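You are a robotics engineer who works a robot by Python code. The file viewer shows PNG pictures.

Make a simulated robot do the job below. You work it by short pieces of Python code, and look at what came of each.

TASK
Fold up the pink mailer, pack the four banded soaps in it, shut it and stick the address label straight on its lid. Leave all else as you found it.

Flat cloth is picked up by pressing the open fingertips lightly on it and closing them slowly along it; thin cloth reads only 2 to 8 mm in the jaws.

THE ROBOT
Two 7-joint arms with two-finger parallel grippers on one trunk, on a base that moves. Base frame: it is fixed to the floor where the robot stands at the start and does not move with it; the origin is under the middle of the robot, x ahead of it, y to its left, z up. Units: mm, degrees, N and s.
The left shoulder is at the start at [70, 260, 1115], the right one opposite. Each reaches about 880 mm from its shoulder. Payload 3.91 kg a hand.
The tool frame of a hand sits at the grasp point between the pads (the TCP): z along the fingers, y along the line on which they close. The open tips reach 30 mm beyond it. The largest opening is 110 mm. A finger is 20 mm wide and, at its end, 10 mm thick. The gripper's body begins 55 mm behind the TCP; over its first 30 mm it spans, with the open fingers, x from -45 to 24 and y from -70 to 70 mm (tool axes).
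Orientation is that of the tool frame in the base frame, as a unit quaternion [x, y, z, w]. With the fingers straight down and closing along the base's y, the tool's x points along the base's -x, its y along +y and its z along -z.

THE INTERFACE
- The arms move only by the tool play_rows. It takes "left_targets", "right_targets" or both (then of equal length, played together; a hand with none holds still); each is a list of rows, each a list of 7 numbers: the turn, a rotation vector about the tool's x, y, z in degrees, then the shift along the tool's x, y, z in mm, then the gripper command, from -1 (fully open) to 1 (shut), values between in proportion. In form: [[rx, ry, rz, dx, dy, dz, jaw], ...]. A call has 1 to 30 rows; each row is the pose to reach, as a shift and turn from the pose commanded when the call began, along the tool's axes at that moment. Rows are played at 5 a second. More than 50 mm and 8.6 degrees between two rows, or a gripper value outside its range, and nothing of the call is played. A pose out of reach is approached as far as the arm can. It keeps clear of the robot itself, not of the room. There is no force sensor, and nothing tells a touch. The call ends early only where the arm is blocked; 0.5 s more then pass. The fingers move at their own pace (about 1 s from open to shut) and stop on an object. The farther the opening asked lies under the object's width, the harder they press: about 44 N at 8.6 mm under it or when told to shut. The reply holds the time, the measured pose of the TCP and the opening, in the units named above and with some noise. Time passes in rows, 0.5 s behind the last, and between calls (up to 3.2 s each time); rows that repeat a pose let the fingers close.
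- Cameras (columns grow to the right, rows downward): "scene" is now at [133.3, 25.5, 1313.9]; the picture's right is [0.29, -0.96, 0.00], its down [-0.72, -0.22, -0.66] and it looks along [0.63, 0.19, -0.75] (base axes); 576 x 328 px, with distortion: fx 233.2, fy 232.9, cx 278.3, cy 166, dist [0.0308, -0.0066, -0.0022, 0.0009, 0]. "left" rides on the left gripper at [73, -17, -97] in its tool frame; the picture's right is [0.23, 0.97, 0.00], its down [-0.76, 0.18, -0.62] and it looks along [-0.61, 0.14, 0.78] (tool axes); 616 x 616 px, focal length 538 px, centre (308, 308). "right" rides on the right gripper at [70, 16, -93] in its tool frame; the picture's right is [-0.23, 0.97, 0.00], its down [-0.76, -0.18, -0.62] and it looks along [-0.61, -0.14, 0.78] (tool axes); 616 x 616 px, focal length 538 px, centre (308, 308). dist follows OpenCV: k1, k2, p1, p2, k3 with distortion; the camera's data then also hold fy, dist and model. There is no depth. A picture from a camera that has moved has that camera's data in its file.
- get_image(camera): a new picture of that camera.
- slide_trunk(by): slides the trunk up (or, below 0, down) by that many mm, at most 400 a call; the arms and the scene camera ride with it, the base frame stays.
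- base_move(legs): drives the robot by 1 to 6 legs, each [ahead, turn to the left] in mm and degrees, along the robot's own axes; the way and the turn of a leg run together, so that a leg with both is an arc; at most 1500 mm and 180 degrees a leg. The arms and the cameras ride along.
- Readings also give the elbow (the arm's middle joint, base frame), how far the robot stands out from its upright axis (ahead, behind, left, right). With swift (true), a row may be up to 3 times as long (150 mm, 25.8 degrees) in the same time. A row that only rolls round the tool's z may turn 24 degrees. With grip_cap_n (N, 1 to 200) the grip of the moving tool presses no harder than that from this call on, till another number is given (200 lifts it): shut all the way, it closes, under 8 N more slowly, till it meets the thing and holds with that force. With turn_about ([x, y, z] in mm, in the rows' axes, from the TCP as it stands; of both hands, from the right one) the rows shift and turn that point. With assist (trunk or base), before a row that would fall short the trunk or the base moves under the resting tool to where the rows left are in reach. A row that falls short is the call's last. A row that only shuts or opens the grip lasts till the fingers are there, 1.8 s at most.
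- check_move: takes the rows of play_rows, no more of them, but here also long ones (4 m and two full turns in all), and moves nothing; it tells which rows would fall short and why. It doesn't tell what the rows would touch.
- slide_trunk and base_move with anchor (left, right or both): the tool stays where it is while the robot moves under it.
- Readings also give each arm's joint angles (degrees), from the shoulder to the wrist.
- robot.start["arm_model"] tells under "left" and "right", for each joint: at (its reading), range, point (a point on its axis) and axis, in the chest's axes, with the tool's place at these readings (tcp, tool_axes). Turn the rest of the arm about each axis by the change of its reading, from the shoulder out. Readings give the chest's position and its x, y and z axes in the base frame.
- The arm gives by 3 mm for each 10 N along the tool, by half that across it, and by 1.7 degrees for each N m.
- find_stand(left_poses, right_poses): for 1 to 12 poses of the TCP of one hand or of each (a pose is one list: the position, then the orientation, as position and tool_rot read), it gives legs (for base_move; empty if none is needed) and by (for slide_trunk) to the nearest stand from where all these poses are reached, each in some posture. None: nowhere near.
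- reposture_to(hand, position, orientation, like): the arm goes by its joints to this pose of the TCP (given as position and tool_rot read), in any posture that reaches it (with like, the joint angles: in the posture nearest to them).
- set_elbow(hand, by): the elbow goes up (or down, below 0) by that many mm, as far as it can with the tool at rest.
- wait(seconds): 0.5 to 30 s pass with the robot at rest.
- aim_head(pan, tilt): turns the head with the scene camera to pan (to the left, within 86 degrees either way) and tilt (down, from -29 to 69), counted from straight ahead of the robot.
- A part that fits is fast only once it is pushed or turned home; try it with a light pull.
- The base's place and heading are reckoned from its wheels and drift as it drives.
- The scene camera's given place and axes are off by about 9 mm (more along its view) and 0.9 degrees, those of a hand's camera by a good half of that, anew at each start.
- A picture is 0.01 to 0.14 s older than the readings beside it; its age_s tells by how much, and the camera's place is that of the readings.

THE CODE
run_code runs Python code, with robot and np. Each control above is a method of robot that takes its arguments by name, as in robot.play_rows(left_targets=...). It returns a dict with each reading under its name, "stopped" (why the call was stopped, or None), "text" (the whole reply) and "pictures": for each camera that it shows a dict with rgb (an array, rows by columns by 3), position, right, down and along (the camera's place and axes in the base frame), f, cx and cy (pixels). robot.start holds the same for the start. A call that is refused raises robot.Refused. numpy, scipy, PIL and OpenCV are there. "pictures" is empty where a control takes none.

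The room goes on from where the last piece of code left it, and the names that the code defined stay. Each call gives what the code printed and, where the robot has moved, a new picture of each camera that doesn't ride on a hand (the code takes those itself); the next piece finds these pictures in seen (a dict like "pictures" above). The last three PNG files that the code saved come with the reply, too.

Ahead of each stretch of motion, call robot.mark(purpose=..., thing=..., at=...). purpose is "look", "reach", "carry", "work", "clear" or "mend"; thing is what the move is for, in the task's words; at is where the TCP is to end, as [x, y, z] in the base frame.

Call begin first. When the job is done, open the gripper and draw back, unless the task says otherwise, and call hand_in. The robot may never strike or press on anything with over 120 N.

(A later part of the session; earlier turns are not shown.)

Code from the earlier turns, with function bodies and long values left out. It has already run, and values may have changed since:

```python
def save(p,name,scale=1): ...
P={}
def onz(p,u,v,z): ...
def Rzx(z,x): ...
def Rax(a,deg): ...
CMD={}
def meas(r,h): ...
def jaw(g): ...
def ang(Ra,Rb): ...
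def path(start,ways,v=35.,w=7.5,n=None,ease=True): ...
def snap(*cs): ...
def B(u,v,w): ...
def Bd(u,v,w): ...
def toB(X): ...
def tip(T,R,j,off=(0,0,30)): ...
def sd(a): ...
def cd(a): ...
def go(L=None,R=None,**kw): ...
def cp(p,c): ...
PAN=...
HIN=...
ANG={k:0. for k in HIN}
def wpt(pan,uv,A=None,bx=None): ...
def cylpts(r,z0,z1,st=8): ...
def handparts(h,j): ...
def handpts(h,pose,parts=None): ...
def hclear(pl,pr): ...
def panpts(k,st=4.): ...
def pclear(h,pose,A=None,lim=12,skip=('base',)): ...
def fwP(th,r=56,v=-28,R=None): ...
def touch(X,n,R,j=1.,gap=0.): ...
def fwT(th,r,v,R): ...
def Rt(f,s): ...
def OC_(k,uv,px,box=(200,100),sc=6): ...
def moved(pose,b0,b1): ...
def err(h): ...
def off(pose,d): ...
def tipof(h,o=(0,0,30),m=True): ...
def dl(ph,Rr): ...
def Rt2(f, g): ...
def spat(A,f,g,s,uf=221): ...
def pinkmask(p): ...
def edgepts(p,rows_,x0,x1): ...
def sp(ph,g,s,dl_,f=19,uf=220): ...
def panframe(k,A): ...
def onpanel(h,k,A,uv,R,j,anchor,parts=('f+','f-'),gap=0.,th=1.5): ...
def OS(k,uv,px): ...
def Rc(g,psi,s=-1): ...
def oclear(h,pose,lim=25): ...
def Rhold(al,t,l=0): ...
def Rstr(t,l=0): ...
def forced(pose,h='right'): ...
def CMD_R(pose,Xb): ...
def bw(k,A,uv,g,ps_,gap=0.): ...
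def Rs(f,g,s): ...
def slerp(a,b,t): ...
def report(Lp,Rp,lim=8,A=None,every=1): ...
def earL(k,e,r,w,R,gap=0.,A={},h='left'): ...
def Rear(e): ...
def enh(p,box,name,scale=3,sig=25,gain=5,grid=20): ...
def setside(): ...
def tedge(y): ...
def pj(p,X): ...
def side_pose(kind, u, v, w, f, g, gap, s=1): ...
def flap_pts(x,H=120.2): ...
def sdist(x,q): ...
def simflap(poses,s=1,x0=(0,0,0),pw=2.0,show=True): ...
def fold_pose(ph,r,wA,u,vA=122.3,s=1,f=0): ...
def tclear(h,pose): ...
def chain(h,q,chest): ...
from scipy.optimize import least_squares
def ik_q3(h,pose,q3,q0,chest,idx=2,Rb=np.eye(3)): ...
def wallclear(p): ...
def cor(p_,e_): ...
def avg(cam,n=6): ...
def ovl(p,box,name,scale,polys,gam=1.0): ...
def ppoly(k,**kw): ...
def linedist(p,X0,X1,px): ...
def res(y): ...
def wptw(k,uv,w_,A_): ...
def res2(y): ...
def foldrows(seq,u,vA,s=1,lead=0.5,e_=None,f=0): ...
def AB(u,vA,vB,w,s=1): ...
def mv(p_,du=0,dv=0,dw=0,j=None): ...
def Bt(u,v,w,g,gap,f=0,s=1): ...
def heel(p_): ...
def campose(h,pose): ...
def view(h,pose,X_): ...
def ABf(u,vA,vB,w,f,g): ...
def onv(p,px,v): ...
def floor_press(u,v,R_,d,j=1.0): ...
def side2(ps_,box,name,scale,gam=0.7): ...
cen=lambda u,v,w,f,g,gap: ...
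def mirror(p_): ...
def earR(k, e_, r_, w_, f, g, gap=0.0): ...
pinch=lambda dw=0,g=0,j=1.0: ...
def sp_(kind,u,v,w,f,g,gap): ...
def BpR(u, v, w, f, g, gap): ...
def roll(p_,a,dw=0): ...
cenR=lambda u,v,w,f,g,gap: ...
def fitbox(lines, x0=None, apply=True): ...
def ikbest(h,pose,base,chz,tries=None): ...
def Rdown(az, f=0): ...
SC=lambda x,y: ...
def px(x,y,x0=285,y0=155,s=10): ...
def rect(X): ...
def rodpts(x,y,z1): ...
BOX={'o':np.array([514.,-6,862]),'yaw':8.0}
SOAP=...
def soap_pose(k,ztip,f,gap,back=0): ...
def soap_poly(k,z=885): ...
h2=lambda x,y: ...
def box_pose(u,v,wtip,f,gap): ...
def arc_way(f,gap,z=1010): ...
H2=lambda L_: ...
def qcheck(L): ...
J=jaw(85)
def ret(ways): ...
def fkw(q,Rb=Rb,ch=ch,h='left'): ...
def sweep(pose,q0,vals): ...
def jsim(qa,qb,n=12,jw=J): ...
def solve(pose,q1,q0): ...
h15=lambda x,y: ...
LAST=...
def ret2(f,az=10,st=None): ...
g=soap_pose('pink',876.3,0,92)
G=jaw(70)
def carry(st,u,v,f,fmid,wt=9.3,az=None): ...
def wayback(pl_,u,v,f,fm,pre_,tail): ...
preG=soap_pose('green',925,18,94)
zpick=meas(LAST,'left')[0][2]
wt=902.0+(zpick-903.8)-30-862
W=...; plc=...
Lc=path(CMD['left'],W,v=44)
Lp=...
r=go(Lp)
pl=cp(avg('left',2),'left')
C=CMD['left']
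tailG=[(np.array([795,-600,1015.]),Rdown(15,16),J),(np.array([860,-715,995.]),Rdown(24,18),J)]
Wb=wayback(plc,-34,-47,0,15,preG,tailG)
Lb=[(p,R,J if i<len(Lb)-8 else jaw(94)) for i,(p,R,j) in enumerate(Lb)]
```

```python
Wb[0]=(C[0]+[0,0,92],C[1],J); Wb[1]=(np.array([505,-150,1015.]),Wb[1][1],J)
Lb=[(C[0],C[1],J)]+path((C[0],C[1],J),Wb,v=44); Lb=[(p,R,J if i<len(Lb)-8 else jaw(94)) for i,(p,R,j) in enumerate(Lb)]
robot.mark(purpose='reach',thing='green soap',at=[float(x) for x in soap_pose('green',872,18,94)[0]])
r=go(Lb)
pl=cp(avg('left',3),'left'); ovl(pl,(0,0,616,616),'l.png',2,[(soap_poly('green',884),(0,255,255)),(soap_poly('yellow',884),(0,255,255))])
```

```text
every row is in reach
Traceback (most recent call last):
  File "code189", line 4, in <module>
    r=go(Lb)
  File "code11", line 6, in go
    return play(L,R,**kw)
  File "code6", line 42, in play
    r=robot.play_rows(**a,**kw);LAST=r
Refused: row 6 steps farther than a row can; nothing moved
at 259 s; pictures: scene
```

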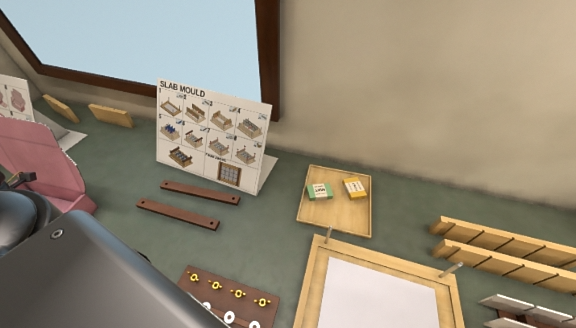

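```python
def spath(st,W,v=44,w=7.5):
    while True:
        L=path(st,W,v=v,w=w); A=[st]+L
        if max(np.linalg.norm(A[i+1][0]-A[i][0]) for i in range(len(L)))<49 and max(ang(A[i+1][1],A[i][1]) for i in range(len(L)))<8.4: return L
        v*=.97; w*=.97
Lb=[(C[0],C[1],J)]+spath((C[0],C[1],J),Wb); Lb=[(p,R,J if i<len(Lb)-8 else jaw(94)) for i,(p,R,j) in enumerate(Lb)]; print(len(Lb))
robot.mark(purpose='reach',thing='green soap',at=[float(x) for x in soap_pose('green',872,18,94)[0]])
r=go(Lb)
pl=cp(avg('left',3),'left'); ovl(pl,(0,0,616,616),'l.png',2,[(soap_poly('green',884),(0,255,255)),(soap_poly('yellow',884),(0,255,255))])
```

```text
27
every row is in reach
left at [ 902.4 -754.   952.6] err [ 0.1 -1.2 -0.9] aerr 0.3 gap 94.1 q [  93.   11. -119.   87.  -69.  -12.   24.]
right at [  715.7 -1220.3  1120.1] err [-0.2  0.8 -0.2] aerr 0.0 gap 29.5 q [ 119.   52. -118.  130.  -71.   -8.  -15.]
chest [300.2, -813.0, 1312.3] t 264.9 stopped None
at 265 s; pictures: scene, l.png
```

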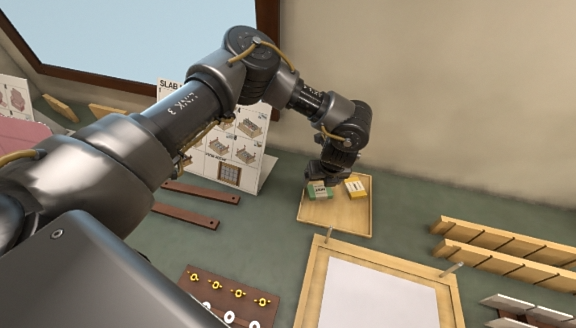

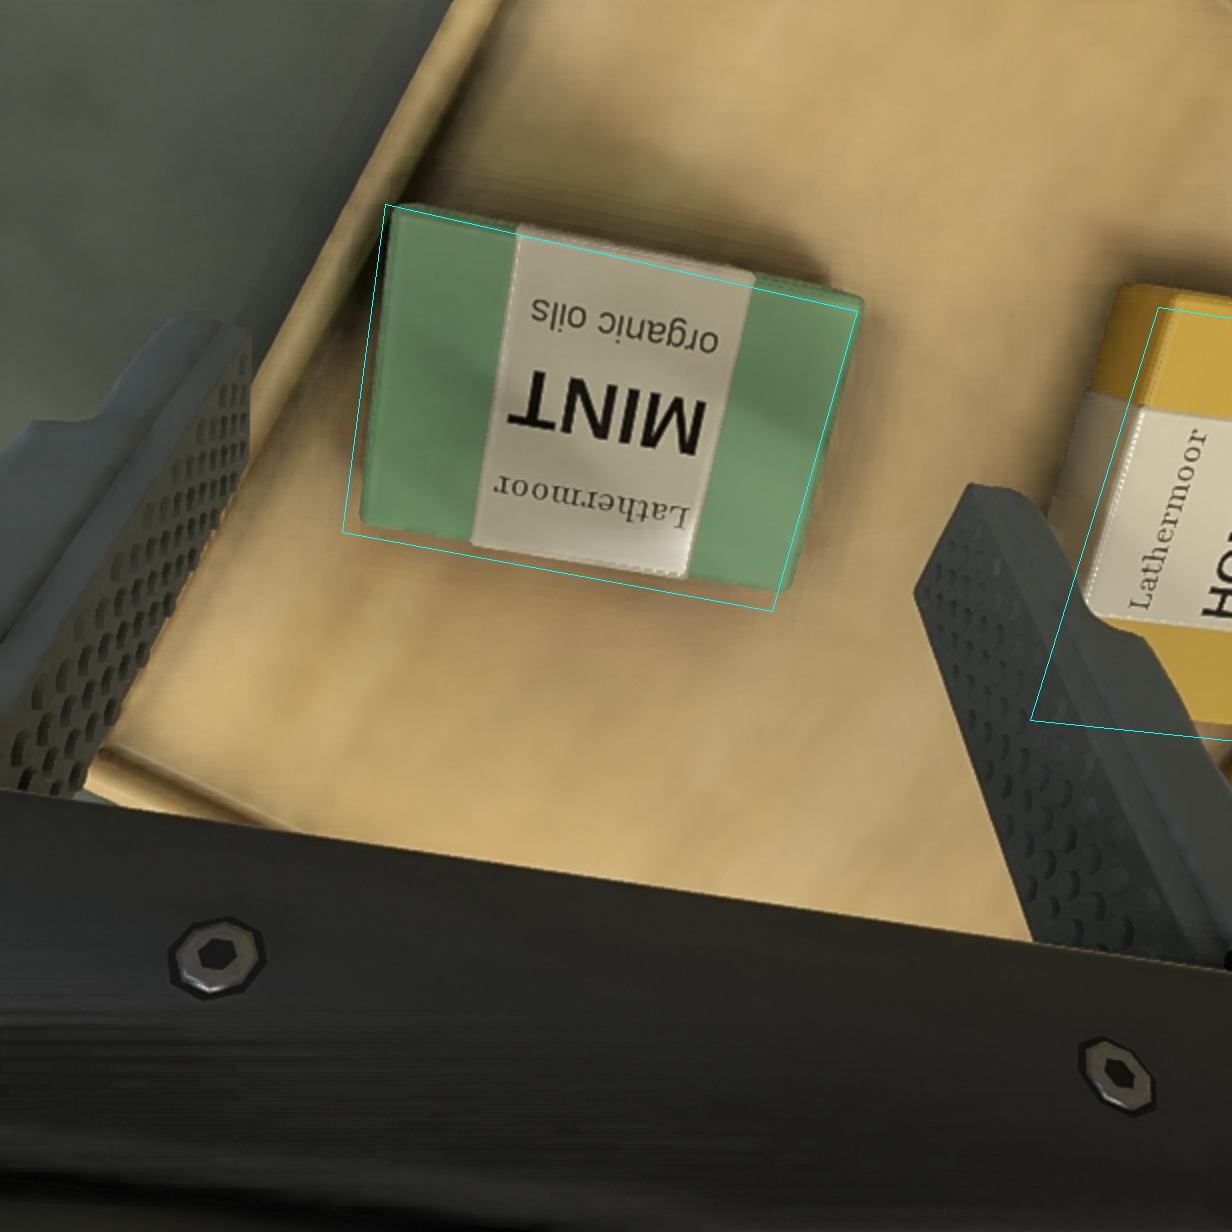

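```python
X=[onz(pl,*h2(*q),884) for q in[(394,207),(864,300),(791,590),(361,524)]]; print(rect(X))
c,_,_,a1,a2=rect(X); SOAP['green']=dict(c=c,az=(a1+a2+90)/2)
Rg=Rdown(SOAP['green']['az']+90,0)
print('rim inner',[(Rg.T@(onz(pl,*h2(*q),872)-c)).round(1) for q in[(492,0),(385,205),(252,440)]])
print('yellow',[onz(pl,*h2(*q),884).round(1) for q in[(1163,292),(1143,405),(1085,600)]], soap_poly('yellow'))
g=soap_pose('green',876.5,18,90)
for u,v in((32,46),(32,-47)): print(pclear('left',box_pose(u,v,12,18,85),lim=20))
W,plc=carry(g,32,46,18,0,wt=12,az=[((880,-735,990),.15,18),((795,-600,1018),.6,16),((715,-420,1015),1,15),((595,-280,1012),1,15),((515,-140,1005),1,17)])
preY=soap_pose('yellow',925,18,94)
tailY=[(np.array([795,-600,1020.]),Rdown(-15,16),J),(np.array([890,-750,1005.]),Rdown(-42,18),J)]
print(qcheck([g]+W+[plc]+wayback(plc,32,46,18,15,preY,tailY)))
```

```text
(array([ 913.2, -749.1,  884. ]), np.float64(76.3), np.float64(51.1), np.float64(-60.8), np.float64(-150.6))
rim inner [array([ 58.1, -28.1,  12. ]), array([ 25.5, -41.1,  12. ]), array([-17.2, -59.7,  12. ])]
yellow [array([ 986.9, -808. ,  884. ]), array([ 972.5, -819.9,  884. ]), array([ 942.2, -839.2,  884. ])] [array([ 984.8, -809.1,  885. ]), array([ 919.2, -849.4,  885. ]), array([ 947.2, -894.9,  885. ]), array([1012.8, -854.6,  885. ])]
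{'f-/eFL': 18.2, 'f-/eBL': 13.0, 'f-/oL': 16.7, 'f-/tL': 8.3, 'f-/iL': 9.4, 'body/eFL': 8.7, 'body/oL': 10.1, 'body/tL': 9.7, 'body/iL': 11.0, 'cam/lid': 16.4}
{'f+/eFR': 17.5, 'f+/eBR': 12.0, 'f+/oR': 15.7, 'f+/tR': 7.3, 'f+/iR': 8.4, 'body/eFR': 8.7, 'body/oR': 9.7, 'body/tR': 9.6, 'body/iR': 10.8, 'cam/lid': 16.4}
every row is in reach
at 265 s; pictures: scene
```

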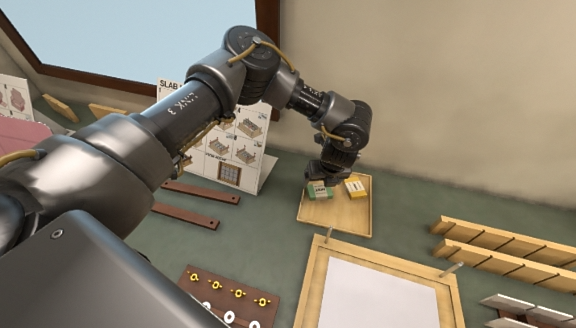

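```python
g=soap_pose('green',876.3,18,88); g=(g[0]+Rg[:,0]*1.0+[0,.6,0],g[1],g[2])
Lp=path(CMD['left'],[g],v=25); Lp=[(p,R,jaw(88)) for p,R,j in Lp]
robot.mark(purpose='reach',thing='green soap',at=[float(x) for x in g[0]])
r=go(Lp+[(g[0],g[1],G)]*2)
p_,R_=meas(LAST,'left'); ztip=(p_+30*R_[:,2])[2]; print('ztip',ztip)
snap('left'); save(P['left'],'l0.png')
if 74<r['left_finger_gap']<79:
    wt=ztip-1.8-862
    W,plc=carry(CMD['left'],31,46,18,0,wt=wt,az=[((880,-735,990),.15,18),((795,-600,1018),.6,16),((715,-420,1015),1,15),((595,-280,1012),1,15),((515,-140,1005),1,17)])
    Lc=spath(CMD['left'],W); print(len(Lc),[(i,oclear('left',p,35),pclear('left',p,lim=20)) for i,p in enumerate(Lc) if oclear('left',p,35) or pclear('left',p,lim=20)])
    robot.mark(purpose='carry',thing='green soap',at=[float(x) for x in plc[0]])
    r=go(Lc)
    pl=cp(avg('left',2),'left'); save(pl,'l.png',1.5)
```

```text
every row is in reach
left at [ 906.5 -752.9  906. ] err [ 0.5 -0.3  1.2] aerr 0.2 gap 77.1 q [  88.   10. -121.   81.  -66.  -14.   23.]
right at [  715.8 -1220.7  1119.8] err [-0.1  0.4 -0.5] aerr 0.0 gap 29.5 q [ 119.   52. -118.  130.  -71.   -8.  -15.]
chest [300.5, -813.4, 1312.3] t 266.9 stopped None
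ztip 877.4544352927767
27 []
every row is in reach
left at [526.9  50.5 977.9] err [ 1.1 -1.4 -0.6] aerr 0.4 gap 77.1 q [  90.  110. -117.   48.  -54.   29. -124.]
right at [  715.8 -1220.5  1120. ] err [-0.1  0.6 -0.3] aerr 0.0 gap 29.5 q [ 119.   52. -118.  130.  -71.   -8.  -15.]
chest [300.4, -813.1, 1312.0] t 272.8 stopped None
at 273 s; pictures: scene, l0.png, l.png
```

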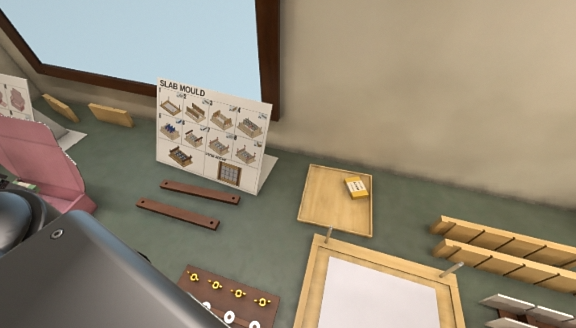

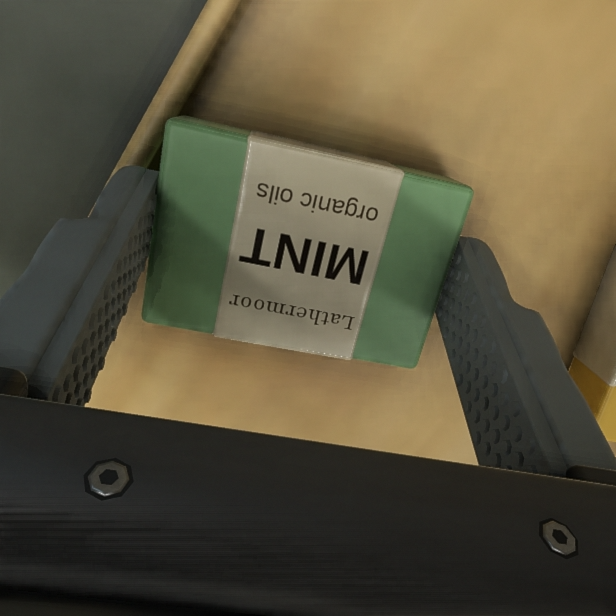

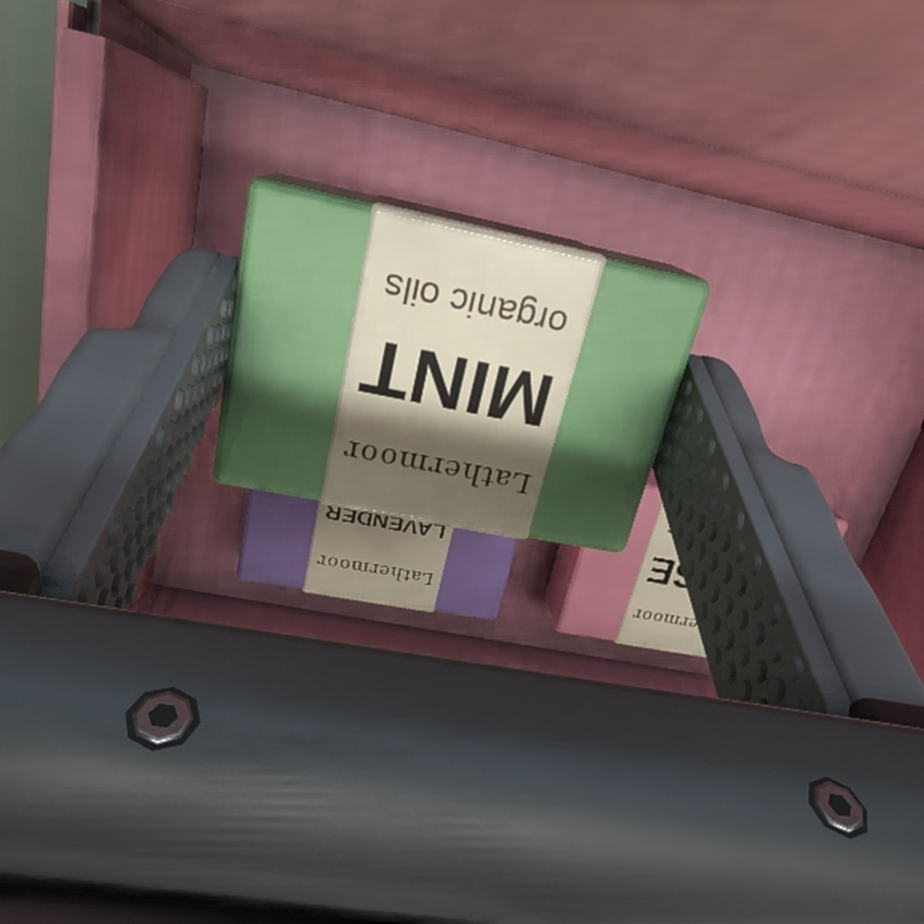

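```python
p_,R_=meas(LAST,'left'); zt=(p_+30*R_[:,2])[2]+(884-ztip)
X=[toB(onz(pl,*h15(*q),zt)) for q in[(252,178),(712,283),(625,552),(213,481)]]; print(rect(X), toB(p_+30*R_[:,2]))
print('floor',[toB(onz(pl,*h15(*q),862.5)).round(1) for q in[(205,100),(196,240),(153,585),(250,77),(920,245),(920,428),(860,566)]])
e=err('left')*.5; plc2=cor(plc,e); Lp=path(CMD['left'],[plc2],v=24)
def wb(C,u,f,fm,pre_,tail):
    return [(C[0]+[0,0,92],C[1],J)]+[(np.array(p,float),Rdown(8.5,ff),J) for p,ff in(((515,-140,1012),(f+fm)/2),((595,-280,1015),fm),((715,-420,1015),fm))]+tail+[pre_]
print(qcheck(Lp+wb(plc2,31,18,15,preY,tailY)))
```

```text
(array([28.5, 44.7, 93.9]), np.float64(76.7), np.float64(51.6), np.float64(-89.9), np.float64(-179.9)) [31.9 44.7 87.4]
floor [array([ 64.4, 112.4,   0.5]), array([ 29.5, 110.9,   0.5]), array([-77.7, 112.6,   0.5]), array([ 72.2, 102.1,   0.5]), array([ 71.5, -87.3,   0.5]), array([  20.1, -110.8,    0.5]), array([ -28.9, -111.1,    0.5])]
left hand would fall short: row 5 (row 5: joint 3 at its end (1 is at the shoulder); short by 4.0 mm and 0.0 degrees; another posture of the arm reach
at 273 s; pictures: scene
```

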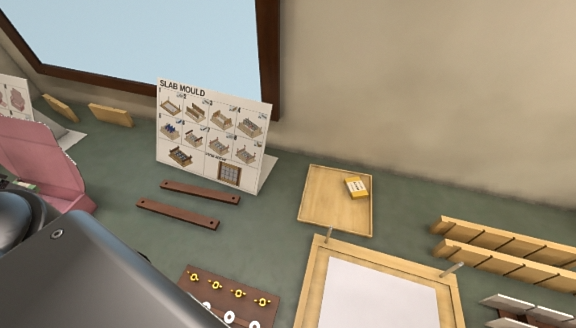

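```python
for v_ in(45,43,41,39):
  for f_,az_ in((18,0),(20,0),(18,3),(16,0)):
    po=tip(B(32,v_,wt+.5),Rdown(BOX['yaw']+az_,f_),G)
    Lq=path(CMD['left'],[po],v=24)
    print(v_,f_,az_,qcheck(Lq+wb(po,31,18,15,preY,tailY))[:110])
```

```text
45 18 0 every row is in reach
45 20 0 every row is in reach
45 18 3 every row is in reach
45 16 0 left hand would fall short: row 5 (row 5: joint 3 at its end (1 is at the shoulder); short by 7.0 mm and 0.0 d
43 18 0 every row is in reach
43 20 0 every row is in reach
43 18 3 every row is in reach
43 16 0 every row is in reach
41 18 0 every row is in reach
41 20 0 every row is in reach
41 18 3 every row is in reach
41 16 0 every row is in reach
39 18 0 every row is in reach
39 20 0 every row is in reach
39 18 3 every row is in reach
39 16 0 every row is in reach
at 273 s; pictures: scene
```

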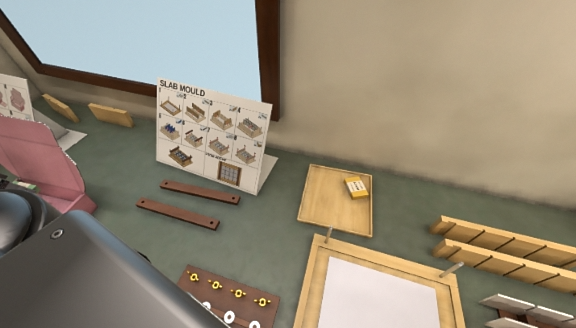

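```python
po=tip(B(33,44,wt+.3),Rdown(BOX['yaw'],18.5),G)
Lp=path(CMD['left'],[po],v=24)
print(qcheck(Lp+wb(po,31,18,15,preY,tailY)))
SOAP['yellow']['c']=SOAP['yellow']['c']+np.array([1.5,1,0]); preY=soap_pose('yellow',925,18,94)
r=go(Lp)
print(tipof('left'),r['left_elbow'])
C=CMD['left']; Lb=[(C[0],C[1],J)]+spath((C[0],C[1],J),wb(C,31,18,15,preY,tailY),v=46); Lb=[(p,R,J if i<len(Lb)-8 else jaw(94)) for i,(p,R,j) in enumerate(Lb)]
print(len(Lb),[(i,oclear('left',p,35),pclear('left',p,lim=7)) for i,p in enumerate(Lb) if oclear('left',p,35) or pclear('left',p,lim=7)]); print(qcheck(Lb))
snap('left'); save(P['left'],'l0.png')
```

```text
every row is in reach
every row is in reach
left at [529.   48.2 904.4] err [ 1.2 -1.9 -0. ] aerr 0.2 gap 77.1 q [ 120.  108. -146.   35.  -51.   30. -131.]
right at [  715.5 -1219.3  1119.9] err [-0.4  1.8 -0.4] aerr 0.0 gap 29.5 q [ 119.   52. -118.  130.  -71.   -8.  -15.]
chest [301.7, -811.5, 1312.0] t 274.5 stopped None
[33.9 42.  13.9] [400.2, -195.7, 1238.6]
34 []
every row is in reach
at 274 s; pictures: scene, l0.png
```

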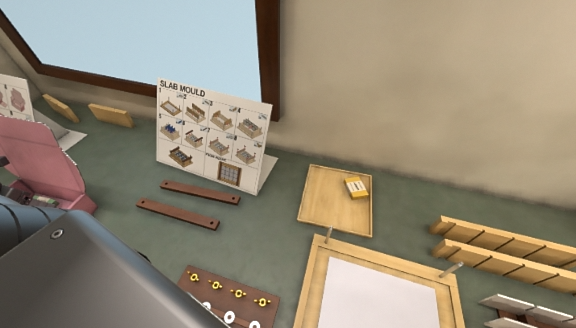

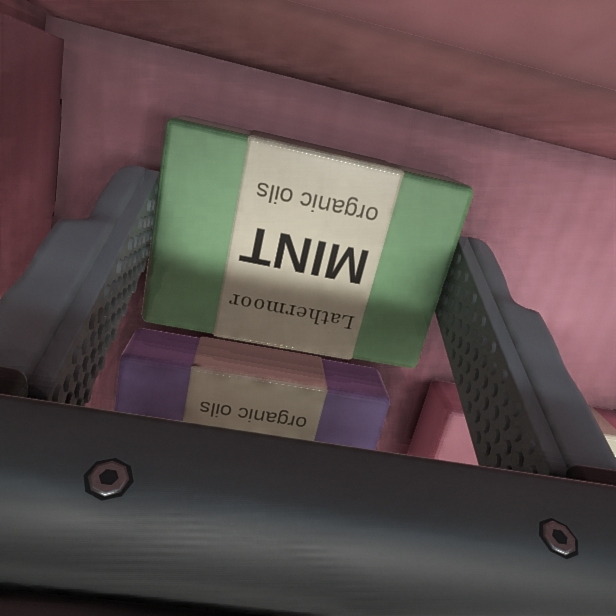

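```python
def upath(st,W,v=48.,w=8.2,n=None):
    D=[st]+path(st,W,v=v,w=w,n=400,ease=False)
    s=np.r_[0,np.cumsum([max(np.linalg.norm(D[i+1][0]-D[i][0])/v,ang(D[i+1][1],D[i][1])/w) for i in range(len(D)-1)])]
    if n is None: n=int(np.ceil(s[-1]+1.7))
    t=np.arange(1,n+1)/n
    if n>3:
        a=min(.5,1.6/n);vv=1/(1-a); t=np.where(t<a,vv*t*t/(2*a),np.where(t>1-a,1-vv*(1-t)**2/(2*a),vv*(t-a/2)))
    x=np.interp(t*s[-1],s,np.arange(len(D))); out=[]
    for y in x:
        i=min(int(y),len(D)-2); u=y-i; out.append((D[i][0]*(1-u)+D[i+1][0]*u,slerp(D[i][1],D[i+1][1],u),D[i][2]*(1-u)+D[i+1][2]*u))
    return out
Lb=[(C[0],C[1],J)]+upath((C[0],C[1],J),wb(C,31,18,15,preY,tailY)); Lb=[(p,R,J if i<len(Lb)-8 else jaw(94)) for i,(p,R,j) in enumerate(Lb)]
print(len(Lb),[(i,oclear('left',p,35),pclear('left',p,lim=7)) for i,p in enumerate(Lb) if oclear('left',p,35) or pclear('left',p,lim=7)])
robot.mark(purpose='reach',thing='yellow soap',at=[float(x) for x in soap_pose('yellow',872,18,94)[0]])
if len(Lb)<=30:
    r=go(Lb)
    pl=cp(avg('left',3),'left'); ovl(pl,(0,0,616,616),'l.png',2,[(soap_poly('yellow',884),(0,255,255))])
```

```text
27 []
every row is in reach
left at [ 964.4 -844.7  953.9] err [ 1.8 -1.6  0.4] aerr 0.3 gap 94.3 q [  87.   11. -110.   66.  -52.    4.  -80.]
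right at [  715.8 -1219.2  1119.8] err [-0.1  1.9 -0.5] aerr 0.0 gap 29.5 q [ 118.   52. -116.  130.  -71.   -8.  -15.]
chest [301.6, -812.4, 1313.8] t 280.8 stopped None
at 281 s; pictures: scene, l.png
```

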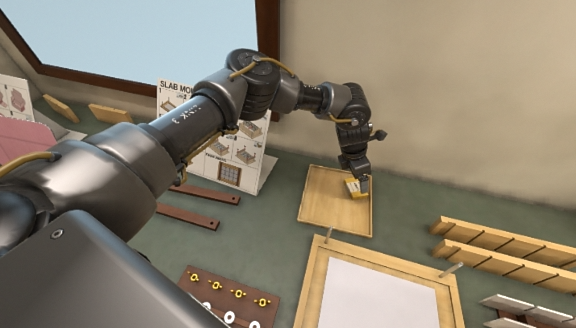

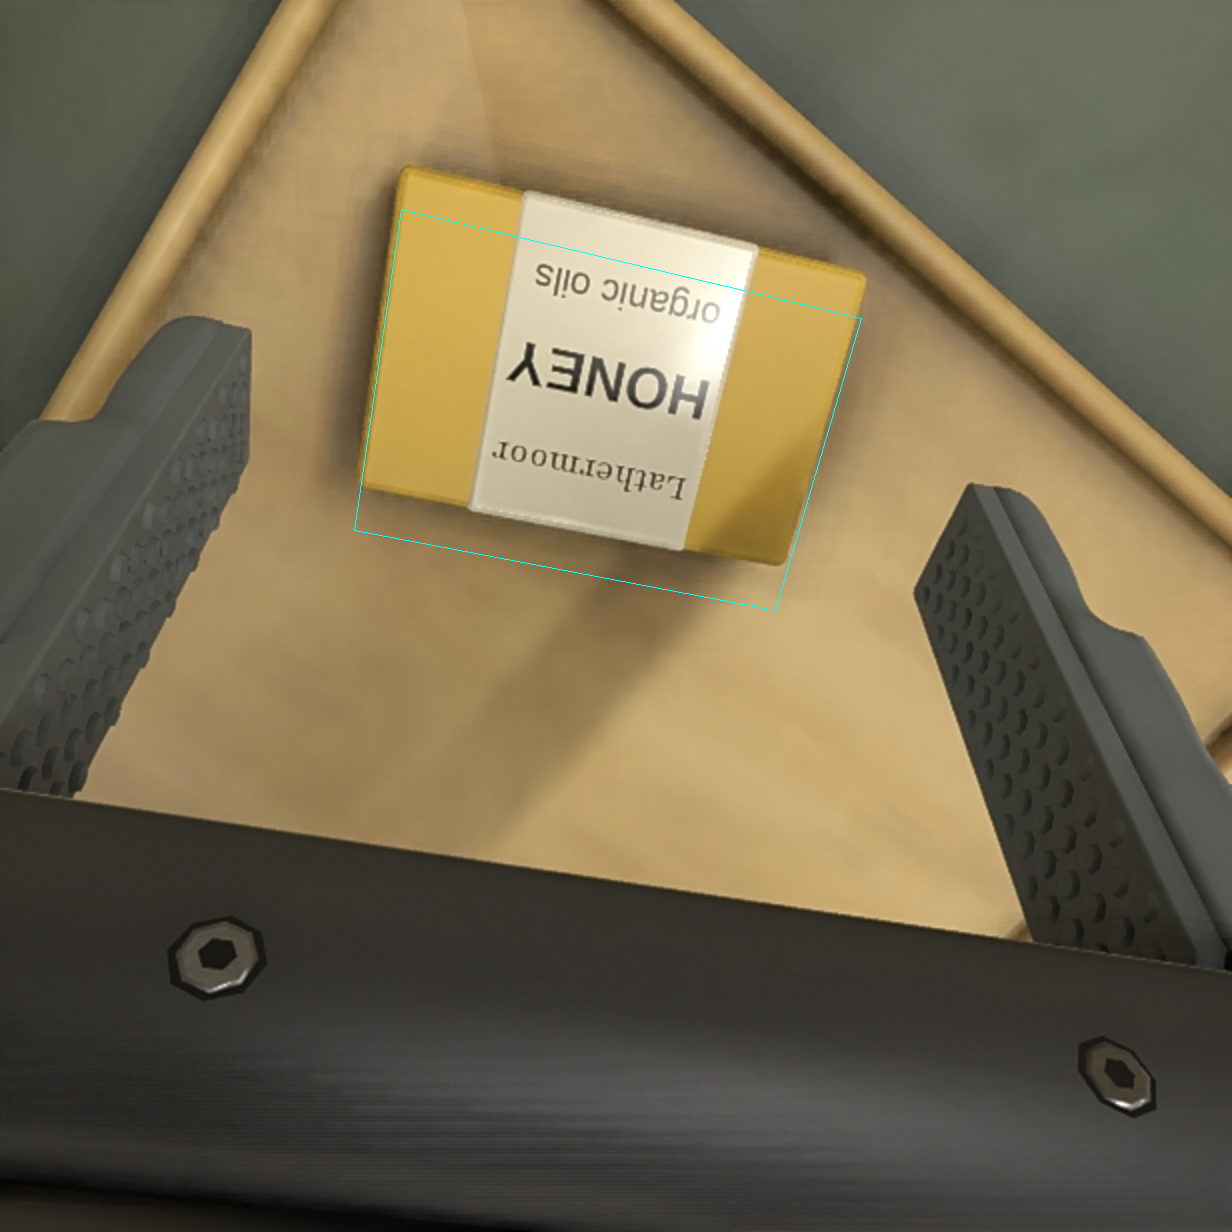

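```python
X=[onz(pl,*h2(*q),884) for q in[(403,164),(868,273),(785,567),(361,486)]]; print(rect(X))
c,_,_,a1,a2=rect(X); SOAP['yellow']=dict(c=c,az=(a1+a2+90)/2); print(SOAP['yellow'])
for k in('back','lid','tuck','dL','dR','front','iL','tL'): print(k,np.round(PAN[k],1).tolist(),HIN[k])
import os; print([f for f in os.listdir('.') if f.endswith('png')])
```

```text
(array([ 971.8, -857.2,  884. ]), np.float64(76.6), np.float64(52.1), np.float64(-148.1), np.float64(122.3))
{'c': array([ 971.8, -857.2,  884. ]), 'az': np.float64(32.1)}
back [[76.6, 116.8], [146.0, 116.8], [146.0, -116.8], [76.6, -116.8]] ('base', (76.6, 0), (0, -1))
lid [[145.5, 111.0], [292.0, 111.0], [292.0, -111.0], [145.5, -111.0]] ('back', (145.5, 0), (0, -1))
tuck [[292, 106], [343, 106], [357, 92], [357, -92], [343, -106], [292, -106]] ('lid', (292, 0), (0, -1))
dL [[148.0, 111.0], [149.6, 120.0], [154.4, 130.0], [163.5, 141.0], [175.5, 151.0], [191.6, 161.0], [209.5, 171.4], [265.5, 171.4], [285.0, 111.0]] ('lid', (0, 111), (1, 0))
dR [[148.0, -111.0], [149.6, -120.0], [154.4, -130.0], [163.5, -141.0], [175.5, -151.0], [191.6, -161.0], [209.5, -171.4], [265.5, -171.4], [285.0, -111.0]] ('lid', (0, -111), (-1, 0))
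front [[-76.6, 116.8], [-146.0, 116.8], [-146.0, -116.8], [-76.6, -116.8]] ('base', (-76.6, 0), (0, 1))
iL [[-73.0, 196.9], [-70.0, 265.0], [70.0, 265.0], [73.0, 196.9]] ('tL', (0, 196.9), (1, 0))
tL [[-73.0, 189.6], [-73.0, 196.9], [73.0, 196.9], [73.0, 189.6]] ('oL', (0, 189.6), (1, 0))
['r.png', 'a.png', 'c.png', 's.png', 'scene.png', 'l0.png', 'l.png', 'left.png', 'b.png', 'right.png']
at 281 s; pictures: none, as the robot has not moved
```

```python
def pframe(k,uv,A_):
    f_=lambda q:np.ravel(wpt(k,q,A_)); p0=f_(uv); a=f_((uv[0]+1,uv[1]))-p0; b=f_((uv[0],uv[1]+1))-p0
    return p0,a,b,np.cross(a,b)
def flap_pose(s,lid,th,gap,back=0,psi=15,uf=255,dep=38):
    k='dL' if s>0 else 'dR'; A_=dict(ANG); A_['lid']=lid; A_[k]=th
    p0,a,b,n=pframe(k,(uf,s*(111+dep)),A_)
    z=-a*cd(psi)-s*b*sd(psi); x=-s*b*cd(psi)+a*sd(psi)
    return tip(p0-z*back,Rzx(z,x),jaw(gap))
def ikany(h,pose,base,chz):
    Rb=Rax([0,0,1],base[2]); ch_=np.array([base[0],base[1],chz]); rg=np.array(robot.start['arm_model'][h]['range']); best=None
    for q3 in (-135,-115,-95,-75,-55,-35):
        for q7 in (-100,0,100):
            q,c_=ik_q3(h,pose,q3,np.array([70,20,q3,90,-40,0,q7],float),ch_,Rb=Rb)
            q[6]=(q[6]+180)%360-180
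            m_=min((q-rg[:,0]).min(),(rg[:,1]-q).min())
            if c_<1 and (best is None or m_>best[0]): best=(round(m_),np.round(q),fkw(q,Rb,ch_,h)[0][3].round())
    return best
seq=[(-14.5,0,22),(-5,50,60),(10,97,97),(35,97,97),(58,97,97)]
for d,chz in((440,1313),(500,1313),(500,1230)):
    b_=B(-d,0,0); base=(b_[0],b_[1],8.5); print('stand',np.round(base),chz)
    for lid,tl,tr in seq:
        print(lid,'L',ikany('left',flap_pose(1,lid,tl,2),base,chz),'R',ikany('right',flap_pose(-1,lid,tr,2),base,chz))
for lid,tl,tr in seq:
    A_={'lid':lid,'dL':tl,'dR':tr}; pL=flap_pose(1,lid,tl,3); pR=flap_pose(-1,lid,tr,3)
    print(lid,toB(pL[0]).round(),pL[1][:,2].round(2),hclear(pL,pR),pclear('left',pL,A_),pclear('right',pR,A_))
```

```text
stand [ 76. -61.   8.] 1313
-14.5 L (16, array([ 101.,   19., -115.,   75.,  -68.,   39., -120.]), array([ 452.,  353., 1372.])) R (22, array([ 104.,   22., -115.,   87.,  -62.,   30.,  -88.]), array([ 550., -374., 1388.]))
-5 L (26, array([ 109.,   25., -115.,  111.,  -58.,    7.,  -44.]), array([ 424.,  388., 1414.])) R (24, array([ 109.,   23., -115.,  112.,  -60.,    5.,  -31.]), array([ 542., -377., 1419.]))
10 L (12, array([ 123.,   -2., -135.,  127.,  -47.,  -15.,   35.]), array([ 436.,  223., 1501.])) R (12, array([ 123.,   -2., -135.,  127.,  -47.,  -15.,   35.]), array([ 504., -229., 1501.]))
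35 L (1, array([  82.,   13., -135.,  140.,   45., -114.,  -81.]), array([ 459.,  325., 1238.])) R (1, array([  82.,   13., -135.,  140.,   45., -114.,  -81.]), array([ 555., -319., 1238.]))
58 L (10, array([-29., -13., -35., 131.,  38., -25., 149.]), array([-32.,  80., 982.])) R (10, array([-29., -13., -35., 131.,  38., -25., 149.]), array([  15., -229.,  983.]))
stand [ 17. -70.   8.] 1313
-14.5 L (12, array([ 103.,    7., -135.,   54.,  -57.,   58., -124.]), array([ 413.,  273., 1378.])) R (14, array([ 101.,   14., -115.,   64.,  -70.,   37., -104.]), array([ 499., -330., 1371.]))
-5 L (25, array([ 107.,   22., -115.,   95.,  -59.,   13.,  -54.]), array([ 377.,  361., 1404.])) R (23, array([ 107.,   20., -115.,   97.,  -61.,   10.,  -42.]), array([ 488., -368., 1408.]))
10 L (14, array([ 107.,   11., -115.,  114.,  -70.,  -14.,   18.]), array([ 400.,  296., 1414.])) R (14, array([ 107.,   11., -115.,  114.,  -70.,  -14.,   18.]), array([ 490., -309., 1414.]))
35 L (7, array([  30.,   20.,  -55.,  132.,  -14., -108., -103.]), array([ 227.,  328., 1005.])) R (7, array([  30.,   20.,  -55.,  132.,  -14., -108., -103.]), array([ 334., -391., 1005.]))
58 L (12, array([-16., -11., -35., 126.,  45., -31., 151.]), array([-18.,  96., 953.])) R (12, array([-16., -11., -35., 126.,  45., -31., 151.]), array([  32., -239.,  953.]))
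stand [ 17. -70.   8.] 1230
-14.5 L (12, array([ 110.,    4., -135.,   50.,  -69.,   65., -133.]), array([ 406.,  258., 1339.])) R (12, array([ 117.,   12., -135.,   72.,  -50.,   54.,  -89.]), array([ 472., -320., 1383.]))
-5 L (22, array([ 117.,   21., -115.,   96.,  -62.,   22.,  -53.]), array([ 358.,  356., 1380.])) R (21, array([ 117.,   20., -115.,   97.,  -63.,   20.,  -40.]), array([ 466., -370., 1386.]))
10 L (17, array([ 120.,   12., -115.,  116.,  -67.,   -2.,   19.]), array([ 368.,  294., 1409.])) R (17, array([ 120.,   12., -115.,  116.,  -67.,   -2.,   19.]), array([ 459., -317., 1409.]))
35 L (6, array([ 125.,  -16., -135.,  138.,  -69.,  -37.,   68.]), array([ 368.,  120., 1419.])) R (6, array([ 125.,  -16., -135.,  138.,  -70.,  -37.,   69.]), array([ 408., -150., 1418.]))
58 L (-2, array([-14., -25., -35., 138.,  54., -39., 125.]), array([ 17.,  15., 898.])) R (-2, array([-14., -25., -35., 138.,  54., -39., 125.]), array([  42., -152.,  898.]))
-14.5 [122. 157. 201.] [-0.2 -0.3 -0.9] (151.8, 'cam', 'cam') {'f+/dL': 1.5, 'f-/dL': 1.5} {'f+/dR': 1.5, 'f-/dR': 1.5}
-5 [ 65. 140. 211.] [ 0.1 -0.2 -1. ] (150.0, 'body', 'body') {'f+/dL': 1.5, 'f-/dL': 1.5} {'f+/dR': 1.5, 'f-/dR': 1.5}
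10 [ 18. 105. 201.] [ 0.4  0.1 -0.9] (55.9, 'body', 'body') {'f+/dL': 1.5, 'f-/dL': 1.5} {'f+/dR': 1.5, 'f-/dR': 1.5}
35 [-32. 105. 162.] [ 0.7  0.1 -0.7] (55.9, 'body', 'body') {'f+/dL': 1.5, 'f-/dL': 1.5} {'f+/dR': 1.5, 'f-/dR': 1.5}
58 [-59. 105. 111.] [ 0.9  0.2 -0.3] (55.9, 'body', 'body') {'f+/dL': 1.5, 'f-/dL': 1.5} {'f+/dR': 1.5, 'f-/dR': 1.5}
at 281 s; pictures: none, as the robot has not moved
```

```python
seq=[(-14.5,0,22),(-3,50,60),(12,97,97),(30,97,97),(49,97,97)]
for psi in(0,-6):
  for d,chz in((470,1313),(500,1313),(470,1390)):
    b_=B(-d,0,0); base=(b_[0],b_[1],8.5); print('psi',psi,'stand',np.round(base),chz)
    for lid,tl,tr in seq:
        print(lid,'L',ikany('left',flap_pose(1,lid,tl,2,psi=psi,uf=252,dep=46),base,chz),'R',ikany('right',flap_pose(-1,lid,tr,2,psi=psi,uf=252,dep=46),base,chz)[:2] if lid<0 and ikany('right',flap_pose(-1,lid,tr,2,psi=psi,uf=252,dep=46),base,chz) else '')
  for lid,tl,tr in seq:
    A_={'lid':lid,'dL':tl,'dR':tr}; pL=flap_pose(1,lid,tl,3,psi=psi,uf=252,dep=46); pR=flap_pose(-1,lid,tr,3,psi=psi,uf=252,dep=46)
    print(lid,toB(pL[0]).round(),pL[1][:,2].round(2),hclear(pL,pR),pclear('left',pL,A_,lim=20))
```

```text
psi 0 stand [ 46. -66.   8.] 1313
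-14.5 L (12, array([ 105.,    1., -135.,   59.,  -69.,   50., -126.]), array([ 446.,  244., 1391.])) R (12, array([ 108.,    4., -135.,   68.,  -64.,   48.,  -97.]))
-3 L (14, array([ 107.,   15., -115.,   93.,  -70.,   21.,  -54.]), array([ 423.,  326., 1407.])) R (14, array([ 107.,   15., -115.,   94.,  -70.,   21.,  -42.]))
12 L (19, array([ 108.,   13., -115.,  114.,  -65.,   -1.,   16.]), array([ 424.,  312., 1419.])) R 
30 L (12, array([ 116.,   -3., -135.,  131.,  -53.,  -28.,   42.]), array([ 427.,  209., 1460.])) R 
49 L (8, array([  11.,   10.,  -35.,  136.,  -47., -107.,  -93.]), array([166., 263., 949.])) R 
psi 0 stand [ 17. -70.   8.] 1313
-14.5 L (-26, array([  61.,   -1.,  -35.,   55.,   46., -141.,   66.]), array([ 389.,  226., 1151.])) R (7, array([ 102.,   -2., -135.,   48.,  -77.,   52., -114.]))
-3 L (12, array([ 115.,    8., -135.,   88.,  -51.,   32.,  -51.]), array([ 392.,  278., 1451.])) R (12, array([ 105.,   13., -115.,   85.,  -72.,   23.,  -49.]))
12 L (18, array([ 107.,   13., -115.,  107.,  -66.,    1.,    9.]), array([ 396.,  308., 1413.])) R 
30 L (12, array([ 115.,   -0., -135.,  125.,  -51.,  -25.,   34.]), array([ 398.,  226., 1456.])) R 
49 L (11, array([  15.,   11.,  -35.,  131.,  -44., -104.,  -94.]), array([158., 267., 957.])) R 
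psi 0 stand [ 46. -66.   8.] 1390
-14.5 L (12, array([  96.,    1., -135.,   54.,  -66.,   45., -127.]), array([ 454.,  240., 1409.])) R (12, array([  99.,    3., -135.,   64.,  -62.,   42.,  -97.]))
-3 L (15, array([  97.,   15., -115.,   89.,  -69.,   13.,  -56.]), array([ 434.,  325., 1423.])) R (16, array([  97.,   14., -115.,   90.,  -68.,   13.,  -45.]))
12 L (18, array([  97.,   13., -115.,  109.,  -66.,  -10.,   12.]), array([ 438.,  313., 1420.])) R 
30 L (12, array([ 101.,   -2., -135.,  123.,  -59.,  -37.,   38.]), array([ 452.,  224., 1441.])) R 
49 L (17, array([ 46.,  28., -95., 126., -14., -98., -64.]), array([ 302.,  389., 1148.])) R 
-14.5 [121. 157. 199.] [-0.3 -0.  -0.9] (92.7, 'cam', 'cam') {'f+/dL': 1.5, 'f-/dL': 1.5, 'cam/tuck': 4.1}
-3 [ 59. 141. 208.] [-0.1 -0.  -1. ] (128.7, 'body', 'body') {'f+/dL': 1.5, 'f-/dL': 1.5}
12 [ 14. 105. 196.] [ 0.1  0.  -1. ] (60.9, 'body', 'body') {'f+/dL': 1.5, 'f-/dL': 1.5, 'body/tuck': 8.6}
30 [-22. 105. 170.] [ 0.5  0.1 -0.9] (60.9, 'body', 'body') {'f+/dL': 1.5, 'f-/dL': 1.5, 'body/tuck': 8.6}
49 [-50. 105. 131.] [ 0.7  0.1 -0.7] (60.9, 'body', 'body') {'f+/dL': 1.5, 'f-/dL': 1.5, 'body/tuck': 8.6}
psi -6 stand [ 46. -66.   8.] 1313
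-14.5 L (5, array([ 103.,   -4., -135.,   52.,  -79.,   48., -134.]), array([ 451.,  211., 1376.])) R (7, array([ 105.,   -2., -135.,   57.,  -77.,   50., -108.]))
-3 L (12, array([ 115.,    5., -135.,   90.,  -54.,   35.,  -50.]), array([ 423.,  267., 1454.])) R (12, array([ 115.,    5., -135.,   90.,  -52.,   36.,  -38.]))
12 L (19, array([ 108.,   14., -115.,  109.,  -65.,    7.,   11.]), array([ 424.,  317., 1416.])) R 
30 L (12, array([ 117.,    0., -135.,  128.,  -48.,  -20.,   34.]), array([ 422.,  234., 1468.])) R 
49 L (7, array([  65.,   24., -115.,  135.,   45., -108., -103.]), array([ 372.,  376., 1149.])) R 
psi -6 stand [ 17. -70.   8.] 1313
-14.5 L (-24, array([  60.,   -2.,  -35.,   56.,   38., -139.,   73.]), array([ 389.,  218., 1149.])) R (-29, array([  59.,   -1.,  -35.,   60.,   36., -144.,   97.]))
-3 L (12, array([ 113.,    3., -135.,   80.,  -58.,   38.,  -56.]), array([ 401.,  251., 1439.])) R (12, array([ 113.,    3., -135.,   81.,  -56.,   39.,  -45.]))
12 L (19, array([ 107.,   13., -115.,  102.,  -65.,    9.,    5.]), array([ 397.,  308., 1410.])) R 
30 L (14, array([ 103.,   12., -115.,  121.,  -70.,  -20.,   24.]), array([ 404.,  302., 1388.])) R 
49 L (9, array([  14.,    9.,  -35.,  131.,  -26., -106., -113.]), array([157., 258., 955.])) R 
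psi -6 stand [ 46. -66.   8.] 1390
-14.5 L (8, array([  94.,   -5., -135.,   46.,  -76.,   43., -134.]), array([ 456.,  205., 1393.])) R (10, array([  96.,   -3., -135.,   52.,  -74.,   44., -108.]))
-3 L (12, array([ 105.,    5., -135.,   86.,  -53.,   28.,  -51.]), array([ 442.,  267., 1469.])) R (12, array([ 106.,    5., -135.,   86.,  -52.,   29.,  -40.]))
12 L (19, array([  97.,   13., -115.,  105.,  -65.,   -2.,    7.]), array([ 437.,  316., 1421.])) R 
30 L (12, array([ 103.,    2., -135.,  121.,  -52.,  -29.,   30.]), array([ 448.,  245., 1454.])) R 
49 L (18, array([ 20.,  23., -55., 126., -34., -97., -82.]), array([ 197.,  345., 1059.])) R 
-14.5 [121. 154. 199.] [-0.3  0.1 -0.9] (67.5, 'cam', 'cam') {'f+/dL': 1.6, 'f-/dL': 1.6, 'body/tuck': 15.9, 'cam/tuck': 1.6}
-3 [ 62. 139. 208.] [-0.2  0.  -1. ] (109.4, 'body', 'body') {'f+/dL': 1.6, 'f-/dL': 1.6, 'body/tuck': 11.6}
12 [ 17. 106. 197.] [ 0.1 -0.  -1. ] (63.1, 'body', 'body') {'f+/dL': 1.6, 'f-/dL': 1.6, 'body/tuck': 2.4}
30 [-20. 106. 171.] [ 0.4  0.  -0.9] (63.1, 'body', 'body') {'f+/dL': 1.6, 'f-/dL': 1.6, 'body/tuck': 2.4}
49 [-47. 106. 133.] [ 0.6  0.1 -0.8] (63.1, 'body', 'body') {'f+/dL': 1.6, 'f-/dL': 1.6, 'body/tuck': 2.4}
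at 281 s; pictures: none, as the robot has not moved
```

```python
def lean_pose(po,deg):
    T=po[0]+30*po[1][:,2]; return tip(T,Rax(Bd(0,-1,0),deg)@po[1],po[2])
kw=dict(psi=3,uf=252,dep=46)
S0=lean_pose(flap_pose(1,-14.5,0,30,**kw),12); print(S0[1][:,2])
for d in(490,520,550):
  for chz in(1313,1370,1425):
    b_=B(-d,0,0); base=(b_[0],b_[1],8.5)
    o=[ikany('left',p,base,chz) for p in(S0,flap_pose(1,30,97,2,**kw),flap_pose(1,48,97,2,**kw))]
    print(d,chz,[(x[0],x[1].astype(int).tolist()) if x else None for x in o])
```

```text
[-0.1 -0.1 -1. ]
490 1313 [(12, [110, 8, -135, 75, -52, 36, -111]), (12, [115, -3, -135, 128, -55, -30, 41]), (10, [79, 17, -135, 133, 48, -105, -86])]
490 1370 [(13, [96, 12, -115, 67, -71, 21, -124]), (12, [104, -2, -135, 123, -59, -37, 38]), (17, [61, 25, -115, 126, 15, -98, -75])]
490 1425 [(16, [90, 11, -115, 62, -68, 17, -127]), (16, [21, 18, -55, 118, 15, -99, -131]), (23, [58, 24, -115, 118, -3, -92, -57])]
520 1313 [(12, [107, 5, -135, 63, -57, 40, -118]), (12, [114, 0, -135, 123, -53, -27, 33]), (14, [54, 28, -95, 129, 18, -101, -96])]
520 1370 [(12, [101, 5, -135, 61, -55, 36, -119]), (12, [104, 1, -135, 118, -55, -34, 30]), (21, [50, 29, -95, 122, 0, -94, -79])]
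520 1425 [(12, [87, 5, -115, 45, -72, 21, -137]), (17, [24, 16, -55, 113, 26, -98, -143]), (27, [58, 25, -115, 114, 12, -88, -72])]
550 1313 [(12, [102, 0, -135, 44, -66, 46, -132]), (12, [113, 2, -135, 117, -51, -25, 26]), (18, [42, 27, -75, 124, 6, -97, -103])]
550 1370 [(12, [96, -1, -135, 41, -63, 43, -132]), (13, [92, 12, -115, 111, -71, -36, 16]), (25, [41, 27, -75, 118, -21, -90, -75])]
550 1425 [(12, [86, -6, -135, 25, -66, 43, -141]), (20, [19, 8, -35, 108, -7, -95, -131]), (32, [55, 24, -95, 109, -43, -83, -36])]
at 281 s; pictures: none, as the robot has not moved
```

```python
SEQ=[S0,flap_pose(1,-3,30,2,**kw),flap_pose(1,5,70,2,**kw),flap_pose(1,15,97,2,**kw),flap_pose(1,25,97,2,**kw),flap_pose(1,33,97,2,**kw),flap_pose(1,41,97,2,**kw),flap_pose(1,48,97,2,**kw)]
def trk(h,seq,base,chz,q3,q0):
    Rb=Rax([0,0,1],base[2]); ch_=np.array([base[0],base[1],chz]); q=np.array(q0,float); out=[]
    for p in seq:
        q,c=ik_q3(h,p,q3,q,ch_,Rb=Rb); out.append((np.round(q).astype(int).tolist(),round(c,1)))
    return out
for d,chz in((520,1370),(520,1425),(545,1390)):
    b_=B(-d,0,0); base=(b_[0],b_[1],8.5)
    for q3 in(-120,-135):
        print(d,chz,q3); [print('   ',x) for x in trk('left',SEQ,base,chz,q3,[95,10,q3,60,-65,30,-120])[::1]]
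```

```text
520 1370 -120
    ([95, 6, -120, 54, -70, 27, -130], np.float64(0.0))
    ([100, 12, -120, 75, -65, 21, -86], np.float64(0.0))
    ([102, 14, -120, 95, -60, 5, -30], np.float64(0.0))
    ([101, 11, -120, 105, -61, -11, 9], np.float64(0.0))
    ([98, 10, -120, 114, -66, -29, 20], np.float64(0.0))
    ([92, 7, -120, 118, -75, -42, 31], np.float64(0.0))
    ([85, 3, -120, 119, -92, -55, 47], np.float64(0.0))
    ([74, 0, -120, 117, -119, -64, 72], np.float64(0.0))
520 1370 -135
    ([101, 5, -135, 61, -55, 36, -119], np.float64(0.0))
    ([106, 9, -135, 79, -49, 28, -77], np.float64(0.0))
    ([110, 8, -135, 97, -45, 10, -24], np.float64(0.0))
    ([110, 4, -135, 107, -46, -7, 14], np.float64(0.0))
    ([107, 3, -135, 115, -51, -25, 24], np.float64(0.0))
    ([102, -1, -135, 119, -59, -39, 34], np.float64(0.0))
    ([95, -5, -135, 120, -75, -51, 50], np.float64(0.0))
    ([85, -8, -135, 118, -99, -59, 71], np.float64(0.0))
520 1425 -120
    ([89, 5, -120, 48, -68, 25, -133], np.float64(0.0))
    ([93, 11, -120, 71, -63, 17, -88], np.float64(0.0))
    ([95, 13, -120, 90, -59, 0, -33], np.float64(0.0))
    ([93, 11, -120, 101, -60, -17, 5], np.float64(0.0))
    ([89, 10, -120, 108, -65, -35, 14], np.float64(0.0))
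    ([84, 9, -120, 111, -72, -49, 22], np.float64(0.0))
    ([77, 6, -120, 111, -84, -62, 34], np.float64(0.0))
    ([68, 3, -120, 107, -106, -73, 54], np.float64(0.0))
520 1425 -135
    ([94, 4, -135, 55, -53, 34, -121], np.float64(0.0))
    ([99, 8, -135, 75, -48, 25, -79], np.float64(0.0))
    ([102, 8, -135, 93, -45, 6, -26], np.float64(0.0))
    ([101, 5, -135, 102, -46, -12, 11], np.float64(0.0))
    ([98, 3, -135, 109, -51, -30, 19], np.float64(0.0))
    ([93, 1, -135, 112, -58, -44, 28], np.float64(0.0))
    ([86, -2, -135, 112, -72, -57, 41], np.float64(0.0))
    ([77, -5, -135, 109, -92, -66, 59], np.float64(0.0))
545 1390 -120
    ([88, -4, -120, 22, -79, 32, -151], np.float64(0.0))
    ([96, 9, -120, 64, -66, 23, -93], np.float64(0.0))
    ([99, 12, -120, 87, -60, 6, -35], np.float64(0.0))
    ([98, 11, -120, 98, -60, -11, 3], np.float64(0.0))
    ([95, 11, -120, 107, -63, -29, 12], np.float64(0.0))
    ([90, 9, -120, 111, -69, -43, 20], np.float64(0.0))
    ([84, 7, -120, 113, -80, -56, 31], np.float64(0.0))
    ([76, 4, -120, 110, -96, -68, 46], np.float64(0.0))
545 1390 -135
    ([94, 0, -135, 43, -60, 41, -129], np.float64(0.0))
    ([102, 6, -135, 69, -51, 31, -83], np.float64(0.0))
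    ([106, 7, -135, 89, -46, 12, -28], np.float64(0.0))
    ([106, 5, -135, 100, -46, -6, 9], np.float64(0.0))
    ([103, 4, -135, 108, -49, -24, 17], np.float64(0.0))
    ([99, 2, -135, 112, -55, -39, 25], np.float64(0.0))
    ([93, -1, -135, 114, -66, -52, 36], np.float64(0.0))
    ([85, -4, -135, 112, -83, -62, 52], np.float64(0.0))
at 281 s; pictures: none, as the robot has not moved
```

```python
SOAP['yellow']['az']=-147.9
g=soap_pose('yellow',875,18,92); Rg=Rdown(-57.9,0); g=(g[0]+Rg[:,0]*0.5-np.array([1.,-1,.7]),g[1],g[2])
Lp=path(CMD['left'],[g],v=25); Lp=[(p,R,jaw(90)) for p,R,j in Lp]
robot.mark(purpose='reach',thing='yellow soap',at=[float(x) for x in g[0]])
r=go(Lp+[(g[0],g[1],G)]*2)
p_,R_=meas(LAST,'left'); ztip=(p_+30*R_[:,2])[2]; print('ztip',ztip)
snap('left'); save(P['left'],'l0.png')
def odo(p,legs):
    x,y,h=p
    for d,a in legs:
        if abs(a)<1e-6: x+=d*cd(h); y+=d*sd(h)
        else:
            Rr=d/np.radians(a); x+=Rr*(sd(h+a)-sd(h)); y-=Rr*(cd(h+a)-cd(h))
        h+=a
    return x,y,h
tgt=B(-515,0,0); cur=LAST['robot x, y, heading']
s_=least_squares(lambda y:np.array(odo(cur,[(-295,y[0]),(y[1],0)])[:2])-tgt[:2],[-70,-520]); print(cur,tgt,s_.x)
LEGS=[[-295.,float(s_.x[0])],[float(s_.x[1]),0.],[0.,float(8.5-cur[2]-s_.x[0])]]; print(LEGS,odo(cur,LEGS[:1]),odo(cur,LEGS))
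if 74<r['left_finger_gap']<79:
    C=CMD['left']; park=(np.array([765,-668,1030.]),Rdown(-10,18),G)
    Lc=upath(C,[(C[0]+[0,0,35],C[1],G),(np.array([900,-790,1000.]),Rdown(-40,18),G),park],v=42); print(len(Lc),[(i,oclear('left',p,35)) for i,p in enumerate(Lc) if oclear('left',p,35)])
    robot.mark(purpose='carry',thing='yellow soap',at=[float(x) for x in box_pose(31,-49,12,18,70)[0]])
    r=go(Lc)
    snap('left'); save(P['left'],'l.png')
```

```text
every row is in reach
left at [ 965.6 -850.2  902.7] err [-0.6 -1.5 -0.1] aerr 0.0 gap 77.1 q [  82.    8. -113.   58.  -48.    3.  -83.]
right at [  715.7 -1219.8  1119.6] err [-0.2  1.3 -0.7] aerr 0.0 gap 29.5 q [ 118.   52. -116.  130.  -71.   -8.  -15.]
chest [302.9, -812.8, 1313.7] t 282.9 stopped None
ztip 874.1733998649358
[299.8, -811.6, -10.0] [  1.7 -72.5 862. ] [ -69.5 -553.3]
[[-295.0, -69.46414985510152], [-553.2760956894311, 0.0], [0.0, 87.96414985510152]] (np.float64(102.83150829064425), np.float64(-616.4650657608756), -79.46414985510152) (np.float64(1.6645783861283832), np.float64(-72.51682341144465), 8.5)
10 []
every row is in reach
left at [ 767.6 -669.7 1030. ] err [ 2.6 -1.7  0. ] aerr 0.0 gap 77.1 q [ 105.   30. -120.  136.  -69.  -24.   12.]
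right at [  715.8 -1219.7  1119.5] err [-0.1  1.4 -0.8] aerr 0.0 gap 29.5 q [ 118.   52. -116.  130.  -72.   -8.  -15.]
chest [303.0, -812.7, 1313.9] t 285.6 stopped None
at 286 s; pictures: scene, l0.png, l.png
```

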